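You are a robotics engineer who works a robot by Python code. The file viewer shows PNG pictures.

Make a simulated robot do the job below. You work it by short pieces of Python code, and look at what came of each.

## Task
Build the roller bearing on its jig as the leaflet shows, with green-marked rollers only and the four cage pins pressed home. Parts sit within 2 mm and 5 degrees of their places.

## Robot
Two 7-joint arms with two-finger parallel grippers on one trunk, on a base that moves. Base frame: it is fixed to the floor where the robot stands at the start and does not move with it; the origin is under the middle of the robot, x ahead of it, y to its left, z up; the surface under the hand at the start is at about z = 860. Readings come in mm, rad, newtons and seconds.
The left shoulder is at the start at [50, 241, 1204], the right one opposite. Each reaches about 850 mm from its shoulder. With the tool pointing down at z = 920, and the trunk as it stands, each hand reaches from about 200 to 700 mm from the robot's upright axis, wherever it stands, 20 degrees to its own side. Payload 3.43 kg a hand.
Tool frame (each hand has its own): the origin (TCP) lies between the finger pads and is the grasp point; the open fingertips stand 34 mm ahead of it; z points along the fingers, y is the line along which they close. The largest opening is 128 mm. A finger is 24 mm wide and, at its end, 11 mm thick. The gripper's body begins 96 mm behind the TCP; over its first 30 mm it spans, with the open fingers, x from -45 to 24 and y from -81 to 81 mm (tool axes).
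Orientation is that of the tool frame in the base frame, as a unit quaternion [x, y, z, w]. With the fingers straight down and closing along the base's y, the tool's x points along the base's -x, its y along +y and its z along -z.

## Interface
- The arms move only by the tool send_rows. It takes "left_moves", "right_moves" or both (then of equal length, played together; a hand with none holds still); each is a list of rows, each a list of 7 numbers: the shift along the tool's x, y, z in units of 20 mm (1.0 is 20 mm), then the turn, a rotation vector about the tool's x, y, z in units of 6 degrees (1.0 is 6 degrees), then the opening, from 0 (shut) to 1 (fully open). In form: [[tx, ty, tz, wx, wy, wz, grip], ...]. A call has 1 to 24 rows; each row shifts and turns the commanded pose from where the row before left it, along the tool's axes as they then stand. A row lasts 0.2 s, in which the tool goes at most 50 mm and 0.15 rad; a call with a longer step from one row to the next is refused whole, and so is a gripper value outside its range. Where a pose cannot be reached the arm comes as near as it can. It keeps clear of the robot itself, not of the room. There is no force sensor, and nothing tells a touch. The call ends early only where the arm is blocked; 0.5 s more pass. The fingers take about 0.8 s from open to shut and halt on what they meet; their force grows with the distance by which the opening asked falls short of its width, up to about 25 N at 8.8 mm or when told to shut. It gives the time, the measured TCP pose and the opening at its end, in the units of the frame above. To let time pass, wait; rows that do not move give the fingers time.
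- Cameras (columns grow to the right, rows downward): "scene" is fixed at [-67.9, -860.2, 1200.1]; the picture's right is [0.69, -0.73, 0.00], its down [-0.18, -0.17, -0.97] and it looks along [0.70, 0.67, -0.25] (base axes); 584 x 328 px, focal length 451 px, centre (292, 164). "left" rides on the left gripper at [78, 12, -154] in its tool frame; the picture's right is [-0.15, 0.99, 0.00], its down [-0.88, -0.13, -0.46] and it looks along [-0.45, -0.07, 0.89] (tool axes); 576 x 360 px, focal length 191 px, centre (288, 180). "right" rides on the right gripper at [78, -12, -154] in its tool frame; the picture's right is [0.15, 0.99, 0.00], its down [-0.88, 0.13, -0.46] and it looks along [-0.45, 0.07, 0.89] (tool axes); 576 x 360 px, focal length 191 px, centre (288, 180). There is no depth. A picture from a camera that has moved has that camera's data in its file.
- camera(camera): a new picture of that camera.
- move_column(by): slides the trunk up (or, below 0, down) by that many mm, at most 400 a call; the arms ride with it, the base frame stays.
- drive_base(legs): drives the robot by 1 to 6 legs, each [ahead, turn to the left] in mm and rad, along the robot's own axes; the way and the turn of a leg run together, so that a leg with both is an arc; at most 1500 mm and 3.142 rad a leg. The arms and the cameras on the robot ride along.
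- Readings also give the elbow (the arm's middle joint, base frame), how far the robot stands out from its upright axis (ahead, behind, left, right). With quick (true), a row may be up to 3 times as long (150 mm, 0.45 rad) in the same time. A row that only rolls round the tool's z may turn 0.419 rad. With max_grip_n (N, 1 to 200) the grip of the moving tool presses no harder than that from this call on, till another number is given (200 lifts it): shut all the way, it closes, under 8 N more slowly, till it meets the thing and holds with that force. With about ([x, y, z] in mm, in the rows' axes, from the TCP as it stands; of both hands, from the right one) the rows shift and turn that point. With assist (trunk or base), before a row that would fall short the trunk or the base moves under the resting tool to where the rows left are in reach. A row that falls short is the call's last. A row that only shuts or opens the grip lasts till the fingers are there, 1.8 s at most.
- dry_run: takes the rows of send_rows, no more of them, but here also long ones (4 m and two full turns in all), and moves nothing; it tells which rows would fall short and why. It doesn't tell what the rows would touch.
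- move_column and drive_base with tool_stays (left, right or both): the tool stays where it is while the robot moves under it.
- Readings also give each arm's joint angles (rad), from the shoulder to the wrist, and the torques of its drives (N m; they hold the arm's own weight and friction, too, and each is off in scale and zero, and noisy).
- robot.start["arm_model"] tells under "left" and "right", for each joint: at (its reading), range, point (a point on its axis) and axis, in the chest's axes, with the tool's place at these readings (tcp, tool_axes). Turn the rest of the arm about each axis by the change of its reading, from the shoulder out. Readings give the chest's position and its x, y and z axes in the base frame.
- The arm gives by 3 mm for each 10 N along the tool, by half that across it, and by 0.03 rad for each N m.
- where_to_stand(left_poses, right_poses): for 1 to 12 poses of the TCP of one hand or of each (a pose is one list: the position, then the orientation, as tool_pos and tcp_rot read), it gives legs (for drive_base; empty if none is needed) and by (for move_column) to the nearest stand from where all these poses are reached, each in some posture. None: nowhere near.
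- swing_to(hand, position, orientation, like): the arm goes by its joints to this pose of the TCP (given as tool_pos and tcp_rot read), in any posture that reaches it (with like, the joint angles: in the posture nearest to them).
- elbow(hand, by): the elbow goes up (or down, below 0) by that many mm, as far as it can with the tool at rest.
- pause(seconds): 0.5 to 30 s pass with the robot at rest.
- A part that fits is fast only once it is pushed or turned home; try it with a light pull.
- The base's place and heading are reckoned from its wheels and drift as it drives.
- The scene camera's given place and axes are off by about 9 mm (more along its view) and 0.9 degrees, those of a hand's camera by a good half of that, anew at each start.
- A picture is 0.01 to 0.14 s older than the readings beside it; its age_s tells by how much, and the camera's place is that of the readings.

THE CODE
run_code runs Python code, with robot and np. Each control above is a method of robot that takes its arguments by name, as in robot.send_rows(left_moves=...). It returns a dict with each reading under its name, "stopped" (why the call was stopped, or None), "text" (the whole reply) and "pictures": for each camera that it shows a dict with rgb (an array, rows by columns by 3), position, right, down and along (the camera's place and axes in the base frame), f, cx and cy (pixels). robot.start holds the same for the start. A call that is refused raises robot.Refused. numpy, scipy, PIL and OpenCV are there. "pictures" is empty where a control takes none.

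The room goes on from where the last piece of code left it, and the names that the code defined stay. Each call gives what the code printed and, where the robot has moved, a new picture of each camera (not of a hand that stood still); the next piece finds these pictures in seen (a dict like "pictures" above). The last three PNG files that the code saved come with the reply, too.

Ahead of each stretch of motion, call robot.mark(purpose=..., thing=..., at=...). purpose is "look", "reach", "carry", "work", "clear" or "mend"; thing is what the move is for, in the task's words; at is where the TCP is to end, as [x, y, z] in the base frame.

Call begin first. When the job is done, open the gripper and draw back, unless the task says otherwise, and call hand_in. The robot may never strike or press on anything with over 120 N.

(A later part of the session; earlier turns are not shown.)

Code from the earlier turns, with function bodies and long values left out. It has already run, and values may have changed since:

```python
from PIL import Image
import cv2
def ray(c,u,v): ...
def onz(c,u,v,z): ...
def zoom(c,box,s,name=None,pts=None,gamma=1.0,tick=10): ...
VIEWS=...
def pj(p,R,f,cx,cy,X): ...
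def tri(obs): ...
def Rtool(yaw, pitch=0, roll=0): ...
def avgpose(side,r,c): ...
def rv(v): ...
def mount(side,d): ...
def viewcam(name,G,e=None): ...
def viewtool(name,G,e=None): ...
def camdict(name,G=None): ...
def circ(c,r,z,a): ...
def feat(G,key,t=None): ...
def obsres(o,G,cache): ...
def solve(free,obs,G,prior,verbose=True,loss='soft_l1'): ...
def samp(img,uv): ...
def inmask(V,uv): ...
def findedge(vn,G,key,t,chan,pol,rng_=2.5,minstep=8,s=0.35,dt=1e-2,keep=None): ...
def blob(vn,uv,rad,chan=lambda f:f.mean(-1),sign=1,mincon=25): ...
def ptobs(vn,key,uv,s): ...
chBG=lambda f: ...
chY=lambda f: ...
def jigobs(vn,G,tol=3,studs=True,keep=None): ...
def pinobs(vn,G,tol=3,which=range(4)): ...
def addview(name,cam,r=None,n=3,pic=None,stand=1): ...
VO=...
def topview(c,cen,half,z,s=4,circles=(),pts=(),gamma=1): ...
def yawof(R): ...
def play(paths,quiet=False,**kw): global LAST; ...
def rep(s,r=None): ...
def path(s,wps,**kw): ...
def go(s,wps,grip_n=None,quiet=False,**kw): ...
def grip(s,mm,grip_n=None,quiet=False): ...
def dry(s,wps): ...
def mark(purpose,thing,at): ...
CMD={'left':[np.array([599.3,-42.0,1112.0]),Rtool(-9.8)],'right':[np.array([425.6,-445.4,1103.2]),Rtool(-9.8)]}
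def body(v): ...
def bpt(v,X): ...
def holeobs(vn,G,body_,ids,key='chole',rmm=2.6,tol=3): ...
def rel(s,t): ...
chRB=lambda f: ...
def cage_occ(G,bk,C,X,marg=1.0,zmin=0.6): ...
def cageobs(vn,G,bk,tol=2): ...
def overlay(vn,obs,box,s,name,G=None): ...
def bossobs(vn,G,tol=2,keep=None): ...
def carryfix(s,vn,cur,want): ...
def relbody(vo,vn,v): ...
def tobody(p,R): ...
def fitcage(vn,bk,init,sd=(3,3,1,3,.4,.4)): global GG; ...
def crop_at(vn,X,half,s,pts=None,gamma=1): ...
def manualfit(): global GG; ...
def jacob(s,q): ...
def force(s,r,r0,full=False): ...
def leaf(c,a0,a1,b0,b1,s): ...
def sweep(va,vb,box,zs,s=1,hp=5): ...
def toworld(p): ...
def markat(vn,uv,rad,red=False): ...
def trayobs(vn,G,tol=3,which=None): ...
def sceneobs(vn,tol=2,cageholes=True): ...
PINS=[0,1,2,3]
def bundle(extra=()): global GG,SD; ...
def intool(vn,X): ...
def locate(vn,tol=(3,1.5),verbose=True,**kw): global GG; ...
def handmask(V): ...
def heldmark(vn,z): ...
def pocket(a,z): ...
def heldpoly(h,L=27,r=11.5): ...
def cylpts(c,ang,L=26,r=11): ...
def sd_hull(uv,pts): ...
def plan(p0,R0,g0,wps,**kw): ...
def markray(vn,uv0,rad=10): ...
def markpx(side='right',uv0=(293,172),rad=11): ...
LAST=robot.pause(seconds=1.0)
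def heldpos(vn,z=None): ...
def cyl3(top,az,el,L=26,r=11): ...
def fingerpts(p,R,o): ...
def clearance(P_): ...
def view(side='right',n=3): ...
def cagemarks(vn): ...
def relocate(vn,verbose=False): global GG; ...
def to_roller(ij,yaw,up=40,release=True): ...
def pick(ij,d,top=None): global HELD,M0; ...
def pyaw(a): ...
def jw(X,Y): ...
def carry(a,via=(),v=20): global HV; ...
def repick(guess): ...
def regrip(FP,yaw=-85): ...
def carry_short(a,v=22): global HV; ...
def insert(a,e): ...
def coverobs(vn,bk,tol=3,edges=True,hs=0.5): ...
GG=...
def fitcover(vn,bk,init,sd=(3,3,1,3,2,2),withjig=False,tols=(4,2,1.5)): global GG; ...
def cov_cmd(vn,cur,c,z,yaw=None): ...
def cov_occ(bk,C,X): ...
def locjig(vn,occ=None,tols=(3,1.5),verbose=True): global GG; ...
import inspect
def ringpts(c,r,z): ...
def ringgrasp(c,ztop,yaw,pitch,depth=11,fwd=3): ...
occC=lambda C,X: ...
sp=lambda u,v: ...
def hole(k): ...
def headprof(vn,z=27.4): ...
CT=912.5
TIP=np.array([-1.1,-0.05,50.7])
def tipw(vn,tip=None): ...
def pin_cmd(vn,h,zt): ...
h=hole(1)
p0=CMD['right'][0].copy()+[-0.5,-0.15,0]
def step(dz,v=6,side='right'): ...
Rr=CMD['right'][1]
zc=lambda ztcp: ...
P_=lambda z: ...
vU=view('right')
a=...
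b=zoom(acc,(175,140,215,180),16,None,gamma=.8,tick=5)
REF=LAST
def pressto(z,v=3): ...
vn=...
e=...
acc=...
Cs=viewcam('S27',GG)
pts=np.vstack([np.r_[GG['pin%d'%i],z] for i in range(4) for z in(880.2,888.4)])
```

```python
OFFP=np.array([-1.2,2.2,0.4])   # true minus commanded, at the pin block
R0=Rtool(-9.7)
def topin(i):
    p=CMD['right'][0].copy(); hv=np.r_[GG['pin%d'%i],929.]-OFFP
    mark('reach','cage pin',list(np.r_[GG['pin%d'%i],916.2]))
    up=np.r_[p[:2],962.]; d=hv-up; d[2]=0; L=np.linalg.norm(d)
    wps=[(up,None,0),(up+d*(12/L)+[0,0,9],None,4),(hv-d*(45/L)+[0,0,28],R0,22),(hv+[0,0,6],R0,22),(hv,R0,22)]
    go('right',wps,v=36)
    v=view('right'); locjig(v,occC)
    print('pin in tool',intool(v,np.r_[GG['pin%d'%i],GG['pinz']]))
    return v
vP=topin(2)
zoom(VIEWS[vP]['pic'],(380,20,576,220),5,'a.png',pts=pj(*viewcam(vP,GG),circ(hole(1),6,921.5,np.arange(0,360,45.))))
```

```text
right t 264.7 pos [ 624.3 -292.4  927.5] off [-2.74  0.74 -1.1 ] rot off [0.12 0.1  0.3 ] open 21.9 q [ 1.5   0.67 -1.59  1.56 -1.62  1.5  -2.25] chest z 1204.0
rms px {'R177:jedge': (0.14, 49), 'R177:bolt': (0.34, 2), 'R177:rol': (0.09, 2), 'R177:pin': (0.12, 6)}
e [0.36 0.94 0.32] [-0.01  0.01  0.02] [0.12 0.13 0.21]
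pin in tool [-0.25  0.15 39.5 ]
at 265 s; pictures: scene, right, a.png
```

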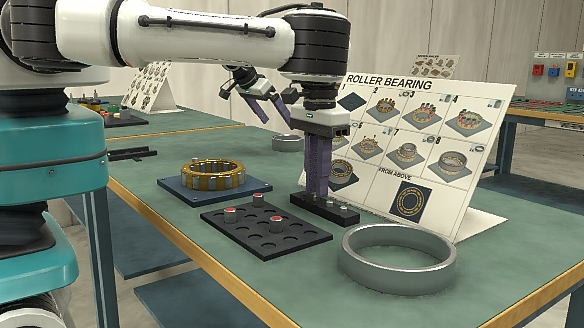

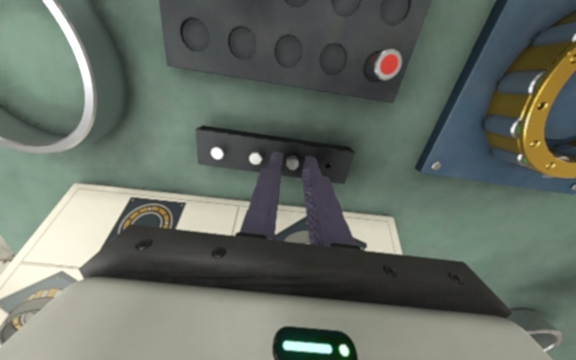

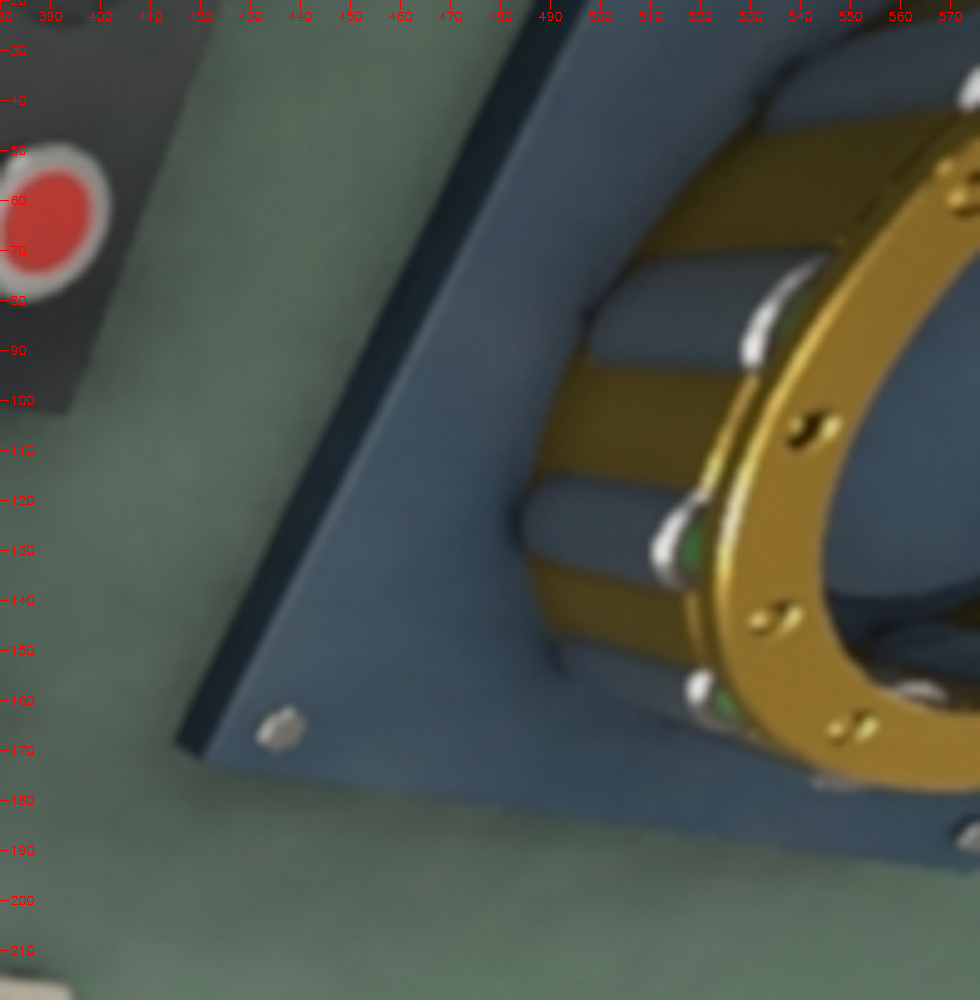

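```python
def takepin(i,v):
    global REF
    pt,Rt=viewtool(v,GG); d=np.r_[GG['pin%d'%i],916.2]-pt
    tgt=CMD['right'][0]+d+[0,-0.3,-0.6]
    go('right',[(tgt,None,None)],v=8,quiet=True)
    grip('right',8)
    vg=view('right'); PINS.remove(i); locjig(vg,occC,verbose=False)
    it=intool(vg,np.r_[GG['pin%d'%i],GG['pinz']]); print('pin in tool',it,viewtool(vg,GG)[0])
    return vg,it
def carrypin(k,vg,it,zt=CT+4.5,adj=(0,0)):
    global TIP,h
    TIP=np.array([it[0],0,it[2]+23.0]); h=hole(k)
    mark('carry','cage pin',list(np.r_[h,CT+42]))
    p=CMD['right'][0].copy(); tgt=pin_cmd(vg,h+np.array(adj),zt); d=tgt-p; d[2]=0; L=np.linalg.norm(d)
    go('right',[(p+[0,0,20],None,None)],v=9,quiet=True) 
    wps=[(p+[0,0,30],None,None),(p+d*(50/L)+[0,0,56],None,None),(tgt+[0,0,7]-d*(15/L),None,None),(tgt,None,None)]
    go('right',wps,v=30)
    va=view('right'); locjig(va,occC,verbose=False)
    fitcover(va,'coverR',GG['coverJ'].copy(),sd=(1,1,.2,1,.2,.2),tols=(2,1.5))
    a=np.radians(GG['coverR'][3]+90*k); hr=GG['coverR'][:2]+64*np.array([np.cos(a),np.sin(a)])
    print('tip',tipw(va),'hole',h,hr)
    for vn in(vg,va):
        xs,pr=headprof(vn); print(vn,np.round(pr[::4].mean(1)).astype(int))
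    zoom(VIEWS[va]['pic'],(255,130,335,210),10,'a.png',gamma=.8,pts=pj(*viewcam(va,GG),np.vstack([circ(hr,3.2,911.75,np.arange(0,360,45.)),tipw(va),circ(tipw(va,TIP-[0,0,23])[:2],6,tipw(va,TIP-[0,0,23])[2],np.arange(-60,41,20.))])))
    return va,hr
vg,it=takepin(2,vP)
if abs(LAST['right_opening']-12)<1 and abs(it[1])<1: va,hr=carrypin(3,vg,it)
```

```text
right t 266.2 pos [ 625.4 -291.8  916.4] off [-1.87  1.49  0.07] rot off [0.12 0.1  0.3 ] open 12.2 q [ 1.48  0.66 -1.6   1.55 -1.64  1.48 -2.25] chest z 1204.0
pin in tool [ 0.41  0.69 28.17] [ 626.17 -291.75  916.54]
right t 269.6 pos [571.3 -91.2 967.4] off [-0.59  1.6  -0.56] rot off [0.01 0.11 0.3 ] open 12.2 q [ 1.54  0.25 -1.56  1.67 -1.6   1.58 -1.73] chest z 1211.0
rms px {'R179:vhole': (0.5, 10), 'R179:ring': (0.33, 34)}
coverR [564.42 -26.47 911.84   5.48  -0.11  -0.07] [0.08 0.12 0.17 0.23 0.17 0.17] in tool [18.04 61.87 55.64] normal [ 0.  0. -1.]
tip [571.64 -90.41 916.28] hole [570.33 -91.08] [570.53 -90.18]
R178 [52 39 31 29 29 28 28 39 57 71 76 75 73 70 68 69 68 67 65 65 63 57 49 42 34 20 12 12 14 17]
R179 [ 86  85  85  86  87  93 103 108 100  82  62  52  51  49  45  40  38  37  37  42  51  54  48  41  39  36  33  33  37  43]
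at 270 s; pictures: scene, right, a.png
```

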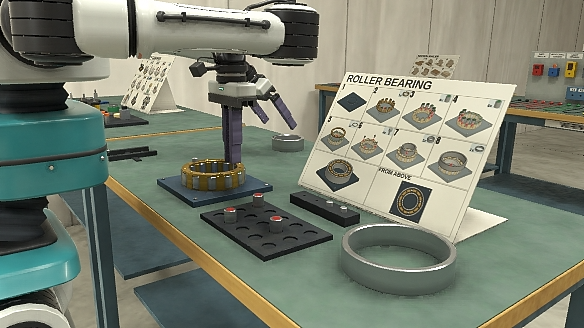

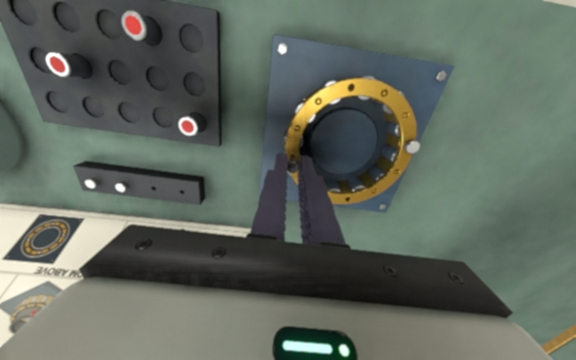

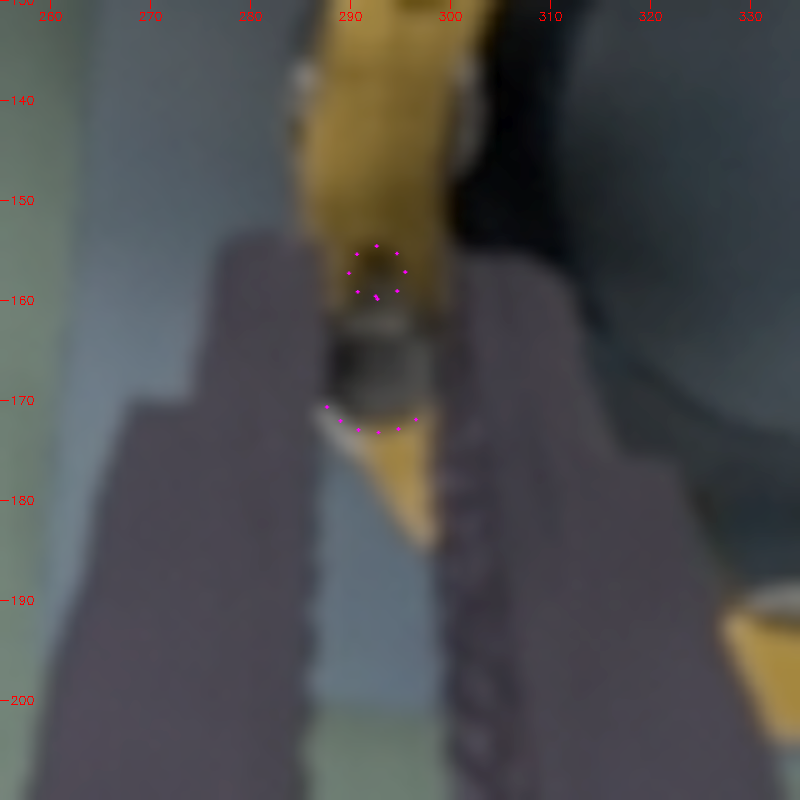

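```python
ob=coverobs(va,'coverR',1.5)
overlay(va,ob+VO[va],(255,30,460,220),6,'a.png')
C=viewcam(va,GG)
for o in ob:
    if o['key'][0]=='vhole':
        print(o['key'][2],np.round(np.asarray(o['uv']).reshape(-1)-np.asarray(pj(*C,feat(GG,o['key']))).reshape(-1),2))
q=blob(va,np.asarray(pj(*C,np.r_[hole(1),921.5])).reshape(-1),8,sign=1); print(q,pj(*C,np.r_[hole(1),921.5]),GG['e_'+va])
```

```text
0 [-0.86  0.05]
5 [-0.11  0.15]
6 [-0.1  -0.07]
7 [-0.12 -0.11]
8 [0.34 1.23]
[413.47 147.31] [413.37 147.43] [ 0.03  0.18  0.05  0.    0.   -0.  ]
at 270 s; pictures: a.png
```

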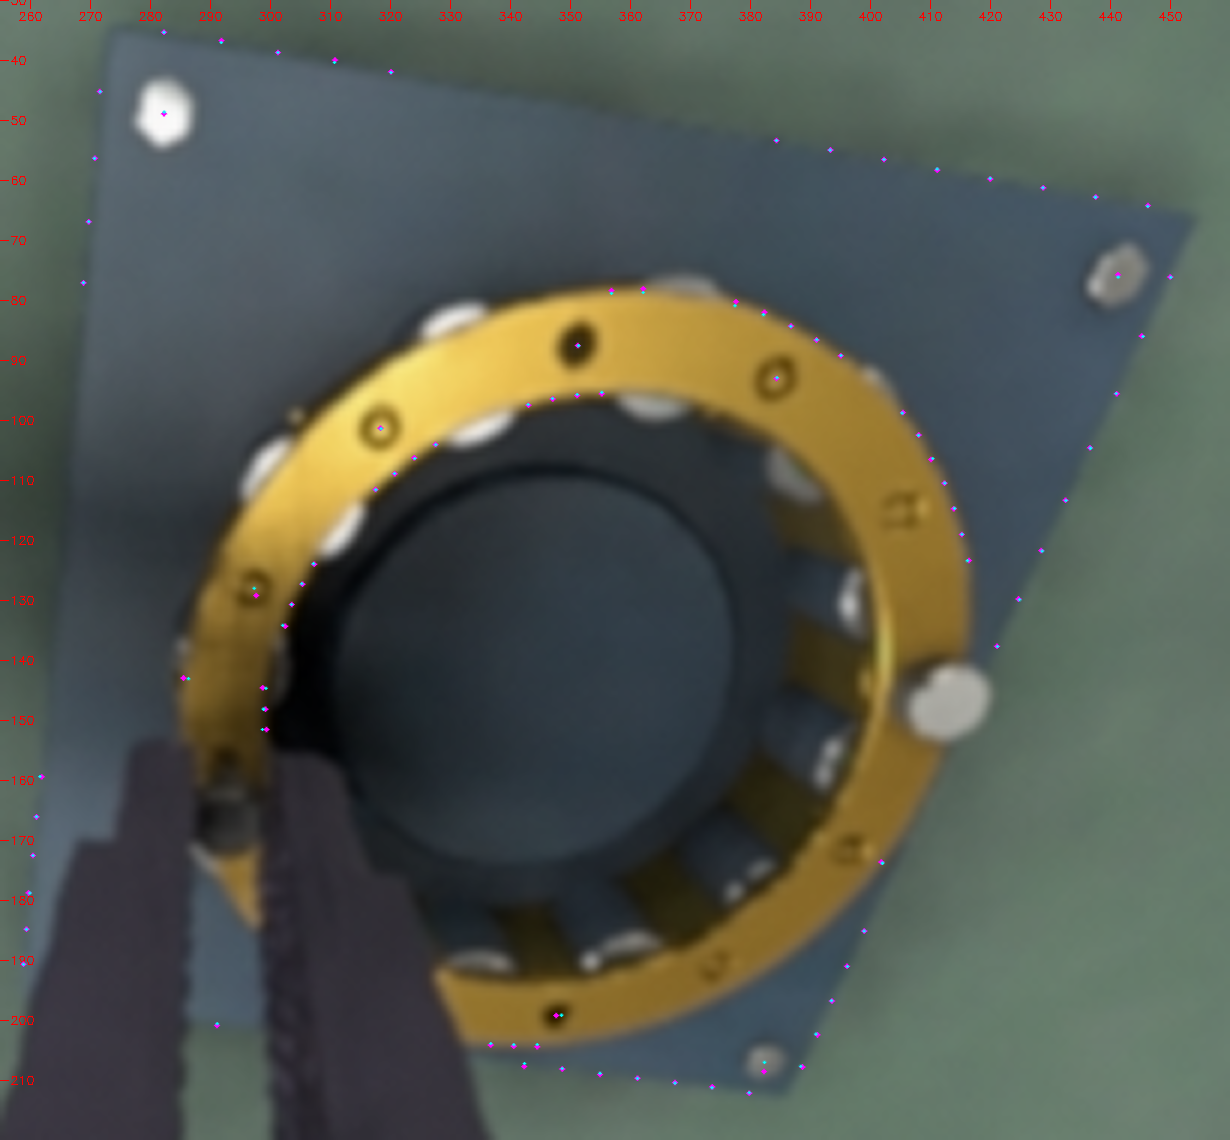

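```python
def insert(va,hh):
    global REF,p0,Rr,Z0
    REF=LAST; t=tipw(va); Rr=CMD['right'][1]
    p0=CMD['right'][0].copy()+np.r_[np.array(hh)-t[:2],0]; Z0=t[2]
    T=lambda z:p0+[0,0,z-Z0]
    play({'right':[(T(Z0-.7),Rr,8/128),(T(913.5),Rr,8/128),(T(910),Rr,8/128),(T(906.5),Rr,8/128),(T(903.5),Rr,8/128),(T(901),Rr,8/128)]},quiet=True)
    vb=view('right'); locjig(vb,occC,verbose=False); print('tip',tipw(vb),'F',np.round(force('right',LAST,REF)[:3],1))
    xs,pr=headprof(vb); print(np.round(pr[::4].mean(1)).astype(int))
    zoom(VIEWS[vb]['pic'],(255,130,335,210),8,'a.png',gamma=.8)
    return vb
vb=insert(va,(570.5,-90.5))
```

```text
tip [569.75 -90.65 903.95] F [-0.1  0.4  4.5]
[93 95 97 97 96 94 94 96 90 74 56 46 45 45 44 40 38 37 39 45 55 58 48 37 28 19 15 17 21 26]
at 271 s; pictures: scene, right, a.png
```

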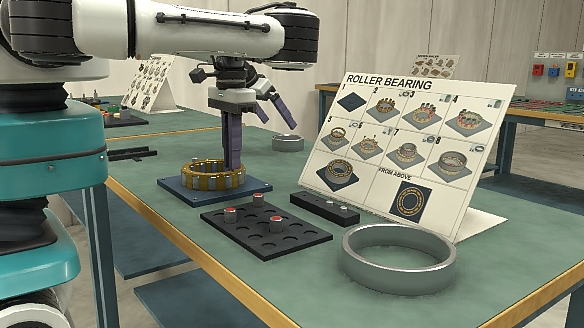

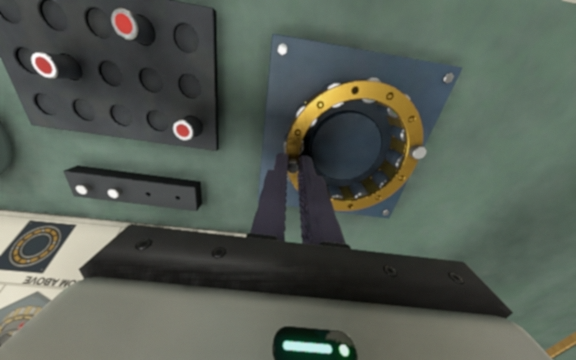

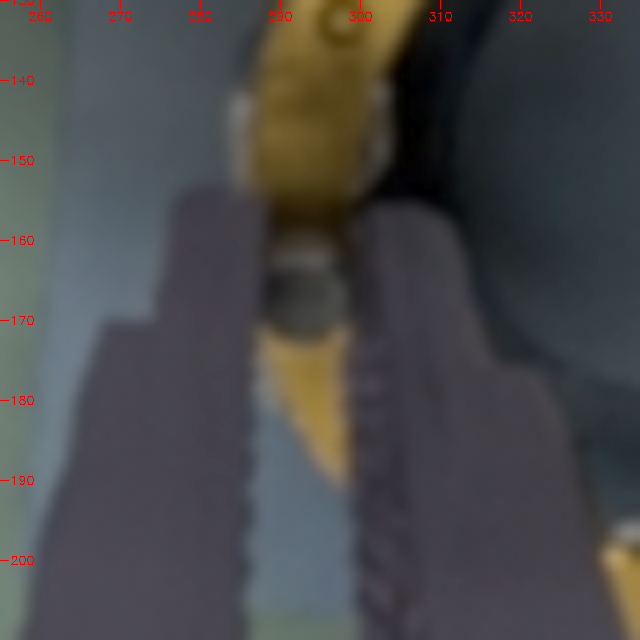

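```python
def presshome(hh):
    global REF
    T=lambda z:p0+[0,0,z-Z0]                    # by tip height
    U=lambda z:p0+[0.4,0,z-(Z0+TIP[2])]          # by TCP height
    mark('work','cage pin',list(np.r_[hh,955.7]))
    play({'right':[(T(900),Rr,0),(T(897.5),Rr,0),(T(895),Rr,0),(T(893),Rr,0)]},quiet=True)
    vb=view('right'); locjig(vb,occC,verbose=False); t=tipw(vb); print('tip',t,'F',np.round(force('right',LAST,REF)[:3],1))
    if t[2]>903: return vb
    play({'right':[(T(897),Rr,12/128),(T(900),Rr,19/128),(U(954),Rr,19/128),(U(960),Rr,19/128),(U(963),Rr,19/128)]},quiet=True)
    vu=view('right'); locjig(vu,occC,verbose=False)
    a=zoom(VIEWS[vu]['pic'],(255,130,335,210),8,None,gamma=.8,pts=pj(*viewcam(vu,GG),circ(hh,6,924,np.arange(0,360,30.))))
    REF=LAST
    play({'right':[(U(963),Rr,0)]+[(U(z),Rr,0) for z in(961,958,954.5,951,947.5,944,941.5,940)]},quiet=True)
    vn=view('right'); locjig(vn,occC,verbose=False); p,R=viewtool(vn,GG)
    print('true',np.round(p,2),'tip face z',round(p[2]-34,2),'read',LAST['right_tool_pos'],'F',np.round(force('right',LAST,REF)[:3],1),LAST['stopped'])
    Image.fromarray(a).save('a.png')
    return vn
vn=presshome((570.3,-90.6))
```

```text
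tip [570.23 -90.36 900.56] F [ 1.6  1.  10.7]
true [569.65 -92.   955.76] tip face z 921.76 read [568.6, -91.8, 954.1] F [-3.2 -3.5 29.1] None
at 277 s; pictures: scene, right, a.png
```

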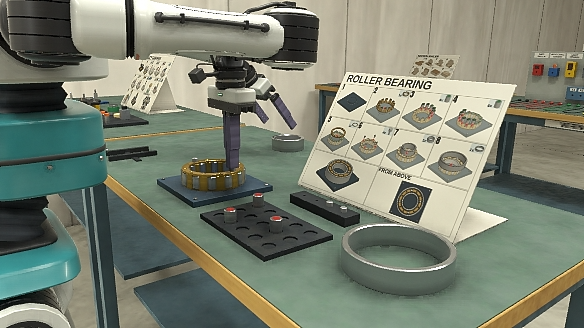

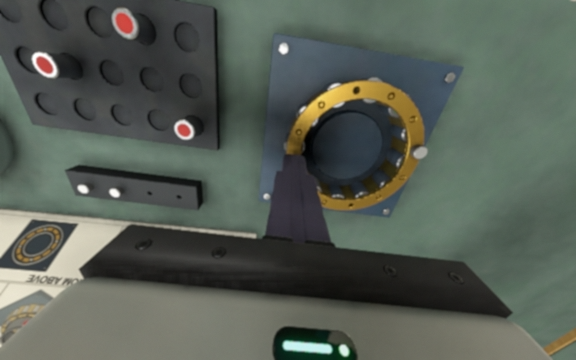

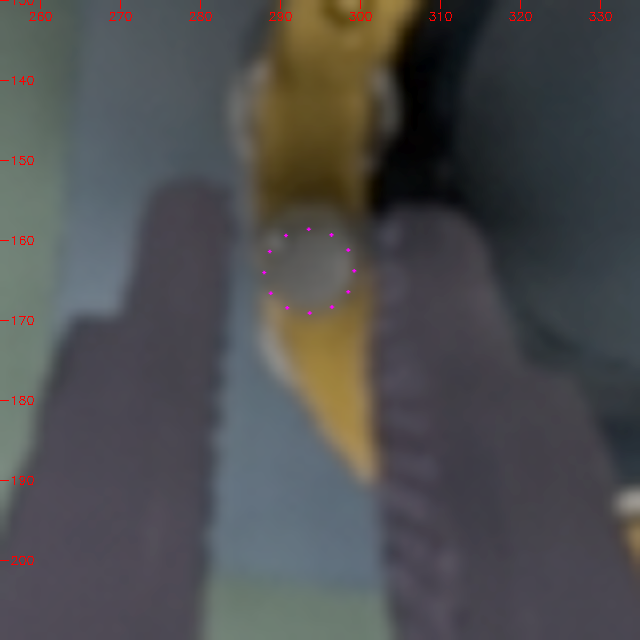

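```python
GG['coverJ']=np.array([564.5,-26.9,911.75,5.3,0,0])
OFFP=np.array([-1.0,2.0,-0.3])
vP=topin(1)
if np.abs(intool(vP,np.r_[GG['pin1'],GG['pinz']])[:2]).max()<3:
    vg,it=takepin(1,vP)
    if abs(LAST['right_opening']-12)<1 and abs(it[1])<1.2: va,hr=carrypin(0,vg,it,adj=(-0.6,-0.3))
```

```text
right t 278.9 pos [ 618.  -332.4  928.9] off [-2.01  0.01 -0.4 ] rot off [-0.02 -0.23  0.3 ] open 22.0 q [ 1.47  0.76 -1.57  1.57 -1.65  1.5  -2.33] chest z 1211.4
rms px {'R184:jedge': (0.13, 46), 'R184:bolt': (0.29, 2), 'R184:rol': (0.1, 2), 'R184:pin': (0.17, 4)}
e [ 0.1  -0.49 -0.01] [-0.02  0.01 -0.04] [0.14 0.17 0.24]
pin in tool [ 0.04  1.3  41.25]
right t 280.7 pos [ 618.9 -329.3  916.4] off [-1.41  2.21  1.12] rot off [-0.13 -0.22  0.3 ] open 11.9 q [ 1.44  0.75 -1.56  1.57 -1.67  1.49 -2.33] chest z 1207.0
pin in tool [-0.19 -0.56 27.52] [ 618.8  -329.73  915.89]
right t 285.0 pos [627.5 -21.7 966.7] off [-1.24  1.15 -0.21] rot off [-0.13 -0.22  0.3 ] open 11.9 q [ 1.53 -0.04 -1.53  1.25 -1.63  1.6  -1.87] chest z 1207.0
rms px {'R186:vhole': (0.24, 16), 'R186:ring': (0.26, 56)}
coverR [564.36 -27.14 912.22   5.16  -0.03  -0.05] [0.09 0.09 0.12 0.15 0.19 0.19] in tool [ 62.9  -15.16  55.5 ] normal [-0. -0. -1.]
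tip [629.07 -22.51 917.37] hole [628.23 -20.99] [628.1  -21.38]
R185 [44 36 33 32 31 30 33 48 66 77 80 77 73 67 64 64 63 61 61 63 61 52 43 34 20 10 10 13 16 19]
R186 [102 100  98  95  93  92  90  84  75  65  59  57  53  47  41  38  36  36  36  39  42  45  46  44  39  31  28  35  47  56]
at 285 s; pictures: scene, right, a.png
```

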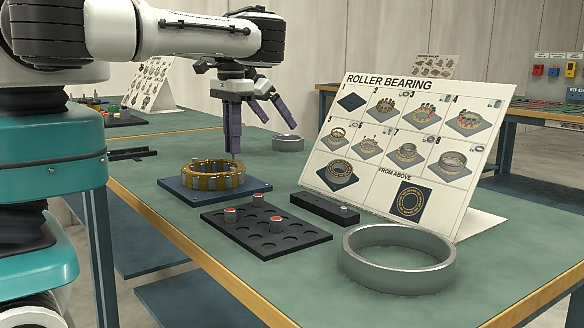

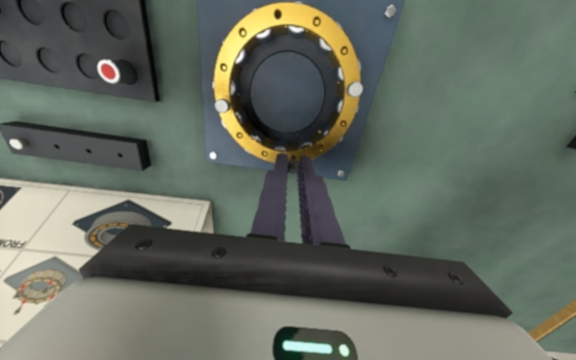

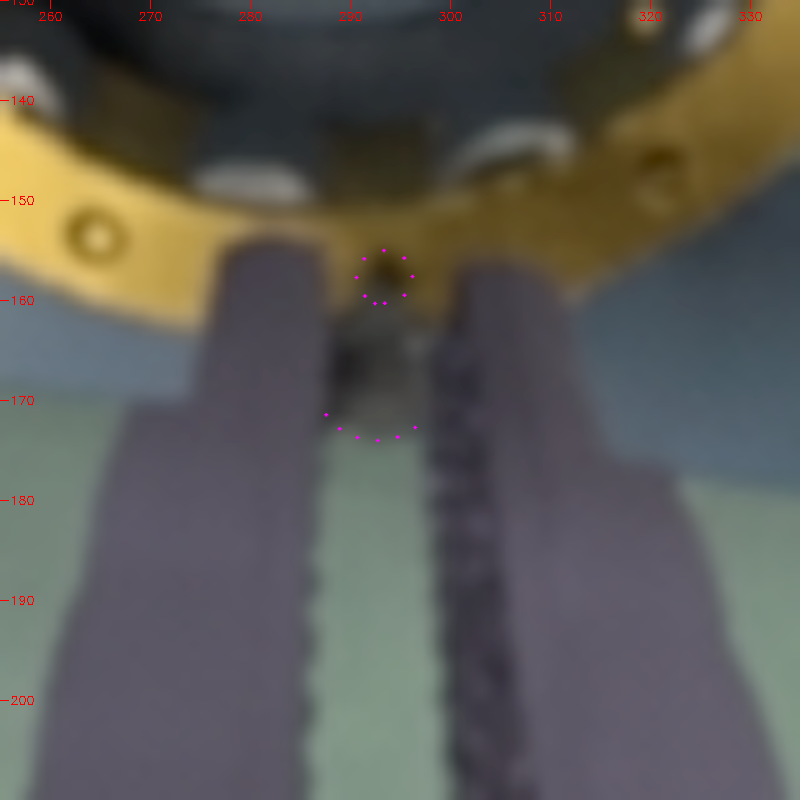

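```python
hh=(628.3,-21.4)
vb=insert(va,(628.5,-21.5))
if tipw(vb)[2]<905.3: vn=presshome(hh)
```

```text
tip [627.14 -20.6  903.34] F [ 0.1 -1.7  8. ]
[91 88 85 83 83 85 84 77 65 56 51 50 46 41 37 32 30 30 35 41 44 41 36 31 24 23 28 31 31 29]
tip [627.02 -20.67 898.54] F [ 1.4 -2.2 11.9]
true [626.27 -20.37 956.02] tip face z 922.02 read [625.6, -20.4, 954.2] F [-3.5 -5.7 30.7] None
at 292 s; pictures: scene, right, a.png
```

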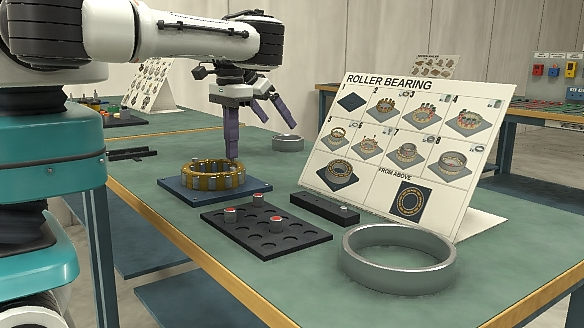

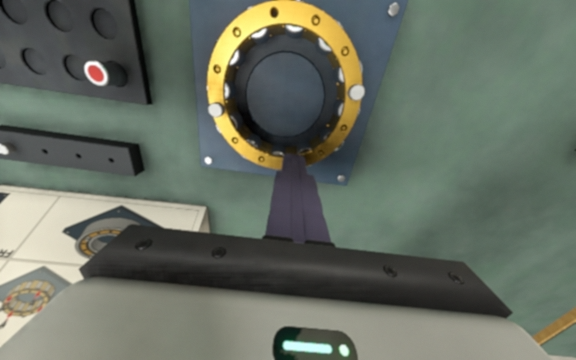

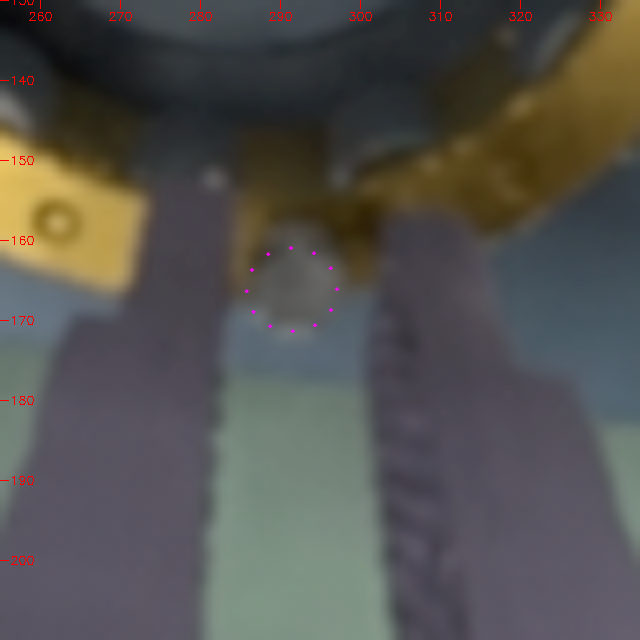

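```python
GG['coverJ']=np.array([564.3,-26.9,911.9,5.3,0,0])
OFFP=np.array([-1.2,1.2,-0.3])
vP=topin(0)
if np.abs(intool(vP,np.r_[GG['pin0'],GG['pinz']])[:2]).max()<3:
    vg,it=takepin(0,vP)
    if abs(LAST['right_opening']-12)<1 and abs(it[1])<1.2: va,hr=carrypin(2,vg,it,adj=(-0.8,0.0))
```

```text
right t 295.2 pos [ 611.9 -368.2  928.6] off [-1.6   2.69 -0.7 ] rot off [0.  0.  0.3] open 22.1 q [ 1.45  0.84 -1.53  1.56 -1.65  1.52 -2.42] chest z 1207.5
rms px {'R191:jedge': (0.13, 37), 'R191:bolt': (0.32, 2), 'R191:rol': (0.19, 2), 'R191:pin': (0.3, 2)}
e [-0.28 -0.71  0.15] [-0.04  0.02 -0.02] [0.18 0.23 0.28]
pin in tool [ 0.22 -0.62 39.98]
right t 296.8 pos [ 611.1 -370.6  916.8] off [-2.07  1.23  0.25] rot off [-0.01 -0.11  0.3 ] open 12.4 q [ 1.43  0.84 -1.53  1.56 -1.67  1.5  -2.42] chest z 1207.5
pin in tool [-0.2   0.25 28.06] [ 612.03 -369.87  916.43]
right t 301.7 pos [497.9 -35.1 967.9] off [-2.76 -0.43 -0.28] rot off [-0.24 -0.09  0.18] open 12.1 q [ 1.54  0.13 -1.55  1.84 -1.6   1.6  -1.44] chest z 1205.5
rms px {'R193:vhole': (0.16, 2), 'R193:ring': (0.51, 22)}
coverR [565.02 -27.41 912.13   4.74  -0.05   0.02] [0.21 0.13 0.19 0.57 0.19 0.2 ] in tool [-64.04  18.94  55.75] normal [-0. -0. -1.]
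tip [498.92 -35.48 916.67] hole [500.57 -32.81] [501.24 -32.7 ]
R192 [48 38 34 33 33 32 35 52 71 82 83 79 73 67 62 61 60 58 56 54 52 47 42 35 23 11  7  9 12 15]
R193 [80 79 77 76 75 75 74 74 73 71 64 52 45 44 42 38 34 33 32 31 30 37 51 60 57 47 45 48 48 45]
at 302 s; pictures: scene, right, a.png
```

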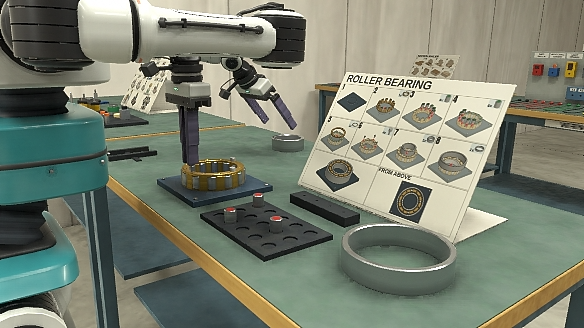

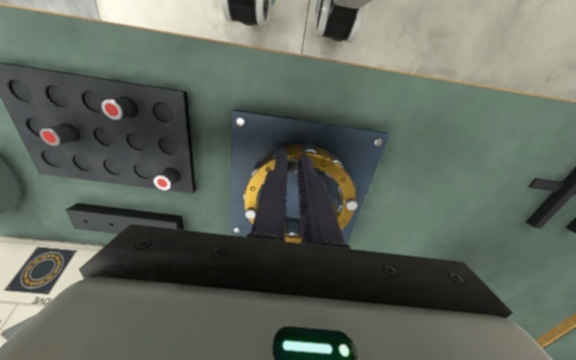

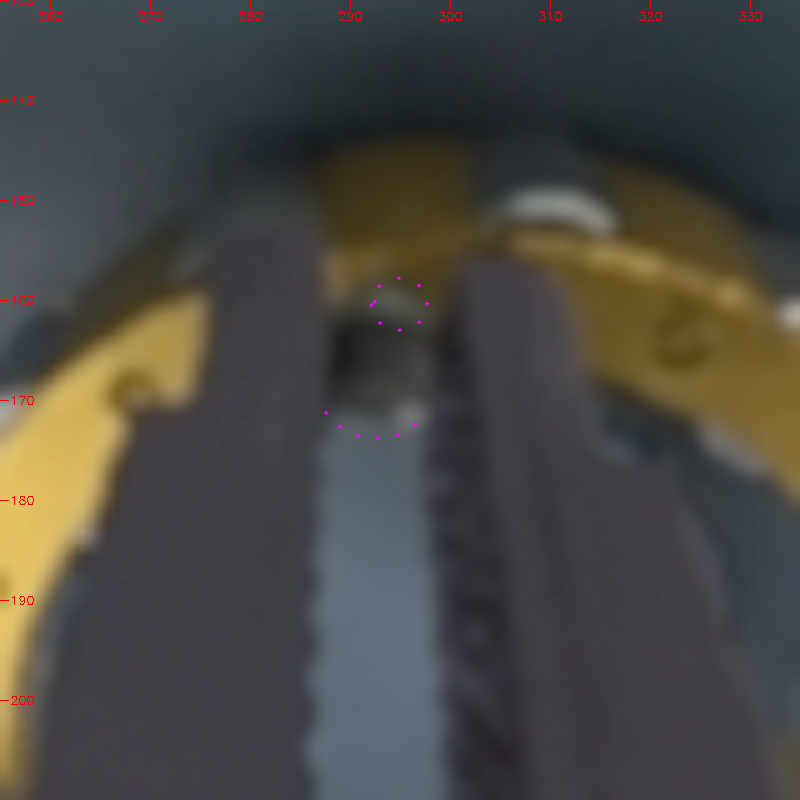

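```python
def enh(vn,box=(280,148,306,180),s=16):
    f=VIEWS[vn]['pic']['f32'][box[1]:box[3],box[0]:box[2]]; lo,hi=np.percentile(f,1),np.percentile(f,97)
    im=np.clip((f-lo)/(hi-lo),0,1)**.7*255
    im=cv2.resize(im.astype(np.uint8),None,fx=s,fy=s,interpolation=cv2.INTER_CUBIC); cv2.putText(im,vn,(5,20),0,.6,(255,0,0),2)
    for y in range(150,180,5): cv2.line(im,(0,(y-box[1])*s),(12,(y-box[1])*s),(255,0,0),1); cv2.putText(im,str(y),(14,(y-box[1])*s+4),0,.4,(255,0,0),1)
    return im
va2=view('right',n=8); GG['e_'+va2]=GG['e_'+va].copy()
Image.fromarray(np.vstack([np.hstack([enh('R192'),enh(va2),enh('R186')]),np.hstack([enh('R185'),enh('R179'),enh('R168')])])).save('a.png')
acc=np.mean([robot.camera(camera='scene')['pictures']['scene']['rgb'].astype(float) for i in range(8)],0).astype(np.uint8)
t=tipw(va)
zoom(acc,(176,152,212,180),32,'b.png',gamma=.8,tick=5,pts=pj(*Cs,np.vstack([t,t+[0,0,14],np.r_[hole(2),912]])))
```

```text
at 302 s; pictures: a.png, b.png
```

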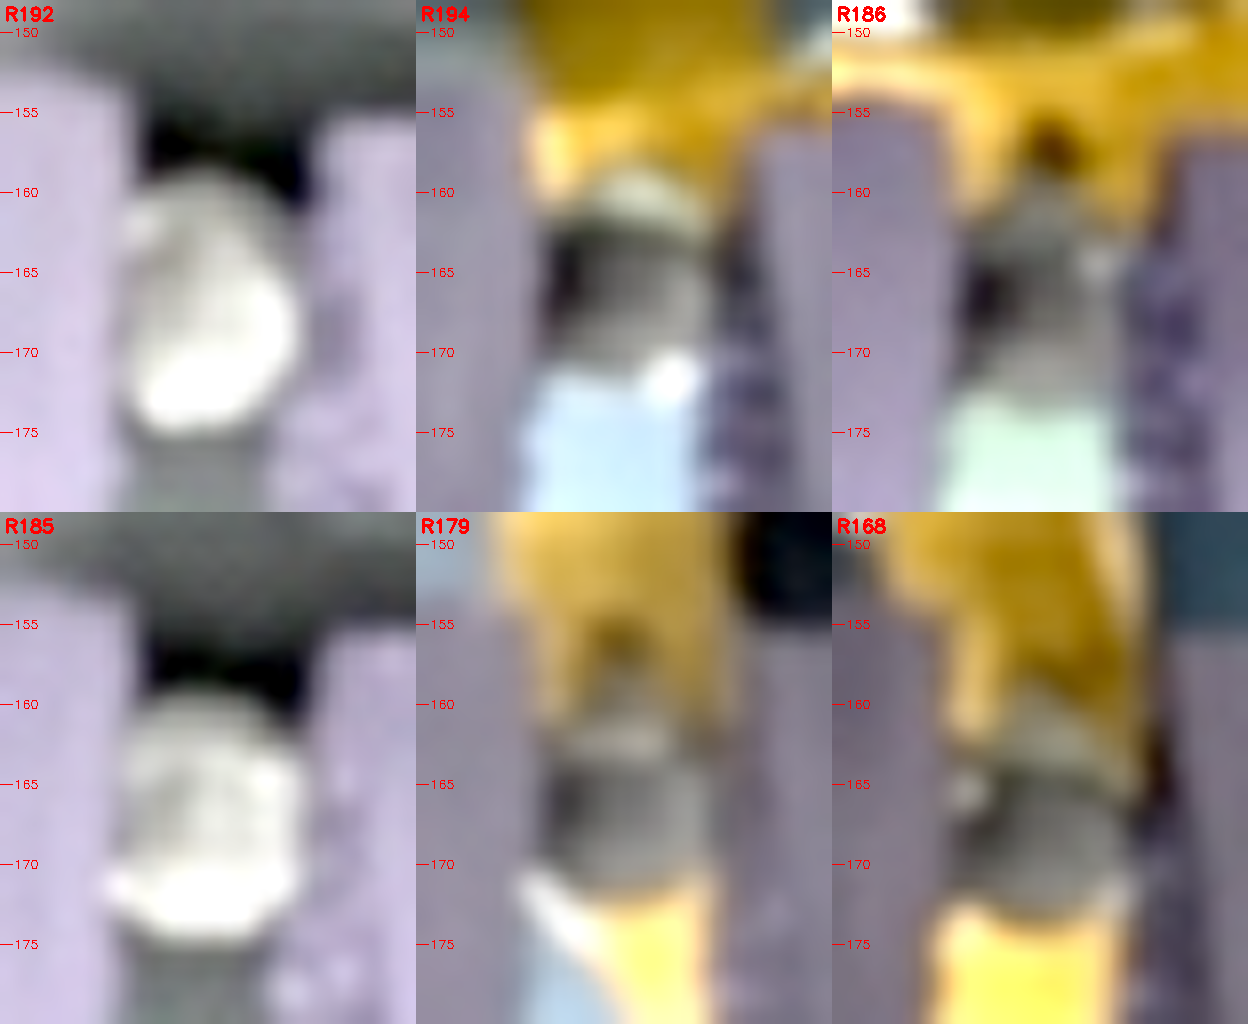

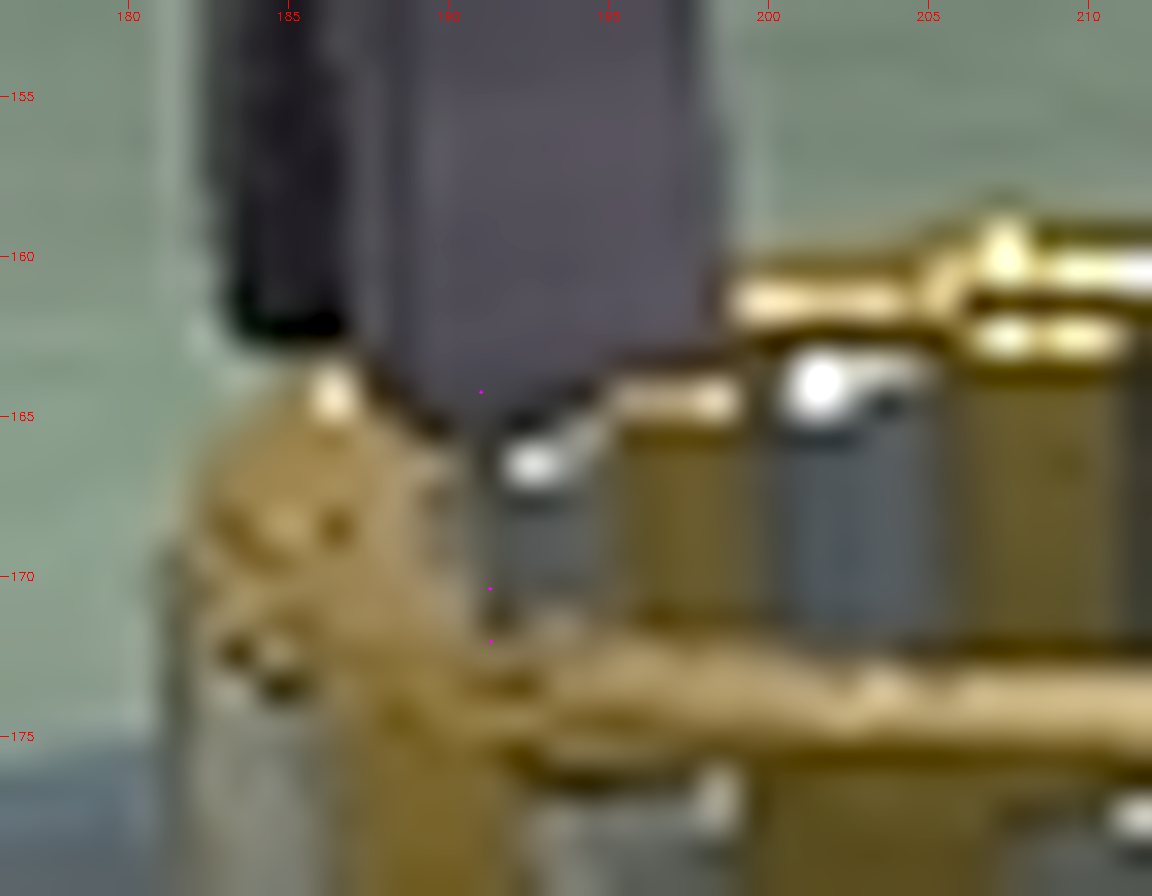

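```python
sub=acc[162:177,185:198].astype(int)
print('   ',list(range(185,198)))
for i,r in enumerate(sub): print(162+i,' '.join('%3d/%3d'%(q.mean(),q[0]-q[2]) for q in r))
im=cv2.resize(acc[158:180,180:204],None,fx=40,fy=40,interpolation=cv2.INTER_NEAREST)
for q in pj(*Cs,np.vstack([t,t+[0,0,14],np.r_[hole(2),912]])): cv2.circle(im,(int((q[0]-180)*40),int((q[1]-158)*40)),4,(255,0,255),-1)
Image.fromarray(im).save('a.png')
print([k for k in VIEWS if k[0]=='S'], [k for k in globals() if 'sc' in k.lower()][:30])
```

```text
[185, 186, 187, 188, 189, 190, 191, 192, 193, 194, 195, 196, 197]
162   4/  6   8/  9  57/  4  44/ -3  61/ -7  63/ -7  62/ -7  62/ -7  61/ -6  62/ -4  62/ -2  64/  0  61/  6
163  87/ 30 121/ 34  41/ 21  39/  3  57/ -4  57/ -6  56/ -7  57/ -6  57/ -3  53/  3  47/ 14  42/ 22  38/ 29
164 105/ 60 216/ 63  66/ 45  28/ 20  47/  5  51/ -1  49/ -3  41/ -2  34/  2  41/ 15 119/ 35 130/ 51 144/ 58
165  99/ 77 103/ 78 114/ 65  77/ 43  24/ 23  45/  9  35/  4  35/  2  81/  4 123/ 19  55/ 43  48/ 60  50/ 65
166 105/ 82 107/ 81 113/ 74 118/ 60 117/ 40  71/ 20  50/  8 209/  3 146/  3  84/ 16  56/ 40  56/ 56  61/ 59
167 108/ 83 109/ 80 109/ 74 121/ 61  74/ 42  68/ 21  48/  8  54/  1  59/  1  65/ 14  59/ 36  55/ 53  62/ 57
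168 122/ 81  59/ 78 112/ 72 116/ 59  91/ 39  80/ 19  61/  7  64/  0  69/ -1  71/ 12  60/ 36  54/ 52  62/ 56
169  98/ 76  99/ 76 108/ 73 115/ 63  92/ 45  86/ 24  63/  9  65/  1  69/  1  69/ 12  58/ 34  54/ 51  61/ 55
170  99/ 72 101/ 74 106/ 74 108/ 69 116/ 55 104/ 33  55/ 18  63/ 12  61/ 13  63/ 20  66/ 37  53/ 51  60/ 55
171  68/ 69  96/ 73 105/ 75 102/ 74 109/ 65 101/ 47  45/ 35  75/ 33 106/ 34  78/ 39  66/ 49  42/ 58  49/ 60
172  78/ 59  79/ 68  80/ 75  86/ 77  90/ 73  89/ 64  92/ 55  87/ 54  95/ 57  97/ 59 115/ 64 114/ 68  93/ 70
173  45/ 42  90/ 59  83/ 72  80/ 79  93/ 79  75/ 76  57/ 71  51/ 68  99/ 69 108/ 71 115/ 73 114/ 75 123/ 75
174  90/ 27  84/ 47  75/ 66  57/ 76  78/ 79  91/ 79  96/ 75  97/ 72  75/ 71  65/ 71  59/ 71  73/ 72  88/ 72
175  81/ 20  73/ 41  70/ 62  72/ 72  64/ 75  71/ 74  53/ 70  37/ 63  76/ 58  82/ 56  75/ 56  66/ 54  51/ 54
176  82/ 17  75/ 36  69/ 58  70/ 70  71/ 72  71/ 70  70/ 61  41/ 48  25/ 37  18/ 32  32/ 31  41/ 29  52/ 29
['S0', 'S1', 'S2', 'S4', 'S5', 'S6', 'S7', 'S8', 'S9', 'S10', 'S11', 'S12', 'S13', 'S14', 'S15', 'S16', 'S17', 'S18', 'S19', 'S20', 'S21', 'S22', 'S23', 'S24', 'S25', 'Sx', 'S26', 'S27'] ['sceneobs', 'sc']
at 302 s; pictures: a.png
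```

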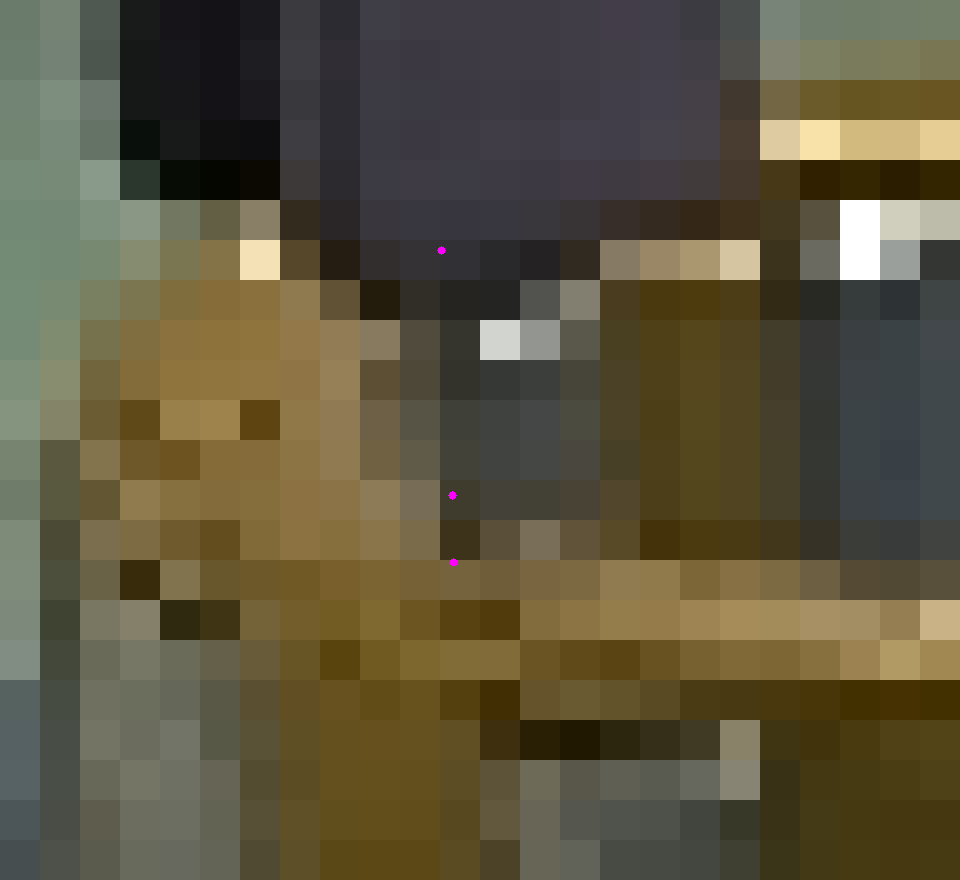

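```python
cJ=GG['coverJ']
pts=np.vstack([circ(cJ[:2],64,912.3,np.arange(0,360,30.)+cJ[3]),np.array([np.r_[hole(k),921.6] for k in(0,3)])])
rim=np.vstack([circ(cJ[:2],r,912.3,np.arange(0,360,5.)) for r in(56.5,71.5)])
im=cv2.resize(acc[154:184,178:248],None,fx=20,fy=20,interpolation=cv2.INTER_CUBIC)
for q in pj(*Cs,pts): cv2.circle(im,(int((q[0]-178)*20),int((q[1]-154)*20)),3,(255,0,255),-1)
for q in pj(*Cs,rim): cv2.circle(im,(int((q[0]-178)*20),int((q[1]-154)*20)),1,(0,255,255),-1)
Image.fromarray(im).save('a.png')
```

```text
at 302 s; pictures: a.png
```

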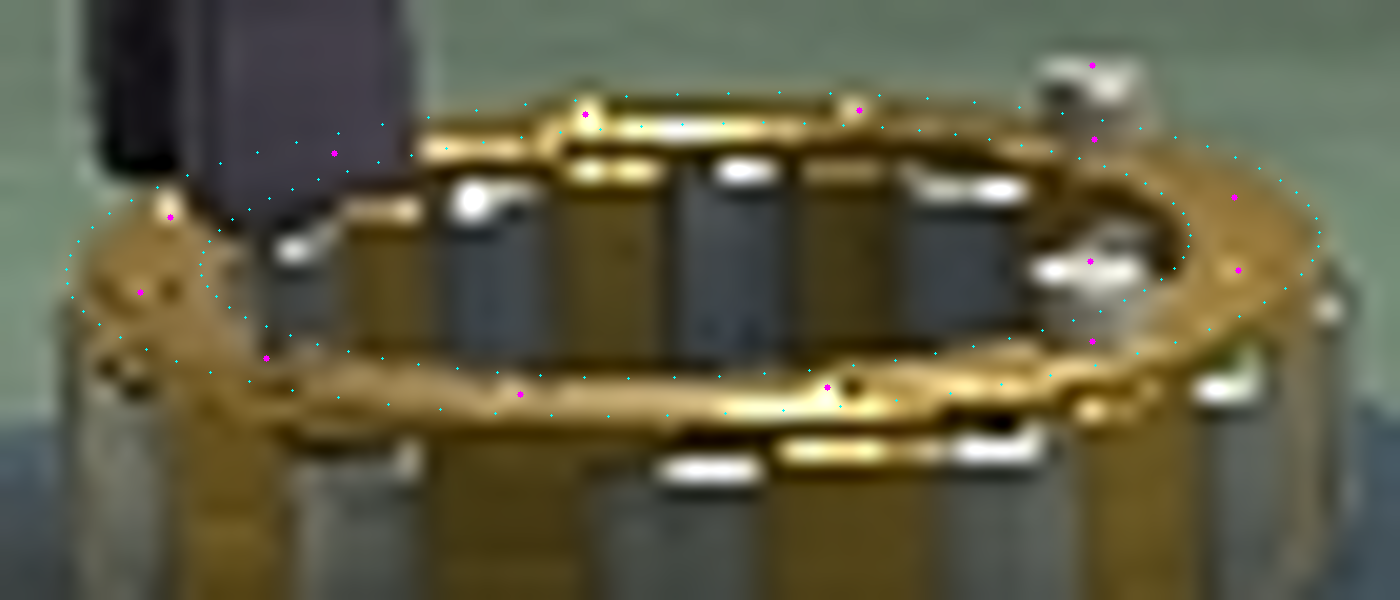

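```python
TIP=np.array([0.3,0,53.0])
hh=np.array([500.8,-32.85]); t=tipw(va); print(t)
go('right',[(CMD['right'][0]+np.r_[hh-t[:2],0.8],None,None)],v=3)
va=view('right',n=6); locjig(va,occC); print('tip',tipw(va))
C=viewcam(va,GG)
for k in(1,3):
    q=blob(va,np.asarray(pj(*C,np.r_[hole(k),921.4])).reshape(-1),7,sign=1); print(k,onz(camdict(va),q[0],q[1],921.4),hole(k))
acc2=np.mean([robot.camera(camera='scene')['pictures']['scene']['rgb'].astype(float) for i in range(8)],0).astype(np.uint8)
im=cv2.resize(acc2[158:180,180:204],None,fx=24,fy=24,interpolation=cv2.INTER_NEAREST)
for q in pj(*Cs,np.vstack([tipw(va),np.r_[hole(2),912]])): cv2.circle(im,(int((q[0]-180)*24),int((q[1]-158)*24)),3,(255,0,255),-1)
e=enh(va); Image.fromarray(np.hstack([im[:512],e])).save('a.png')
zoom(VIEWS[va]['pic'],(235,135,370,245),9,'b.png',gamma=.8,pts=pj(*C,np.vstack([circ(cJ[:2],64,911.9,np.arange(0,360,30.)+cJ[3]),circ(cJ[:2],71.2,911.9,np.arange(90,271,5.))])))
```

```text
[498.43 -35.41 914.73]
right t 302.4 pos [502.7 -32.3 968.2] off [-0.34 -0.19 -0.78] rot off [-0.23  0.02  0.18] open 12.1 q [ 1.54  0.12 -1.55  1.82 -1.6   1.6  -1.45] chest z 1205.5
rms px {'R195:jedge': (0.17, 31), 'R195:bolt': (0.44, 6), 'R195:rol': (0.05, 6)}
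e [-0.62  0.22 -0.47] [0.02 0.03 0.02] [0.19 0.15 0.14]
tip [502.21 -32.44 914.6 ]
1 [558.99  36.53 921.4 ] [558.39  36.83]
Traceback (most recent call last):
  File "code128", line 7, in <module>
    q=blob(va,np.asarray(pj(*C,np.r_[hole(k),921.4])).reshape(-1),7,sign=1); print(k,onz(camdict(va),q[0],q[1],921.4),hole(k))
                                                                                                     ~^^^
TypeError: 'NoneType' object is not subscriptable
at 302 s; pictures: scene, right
```

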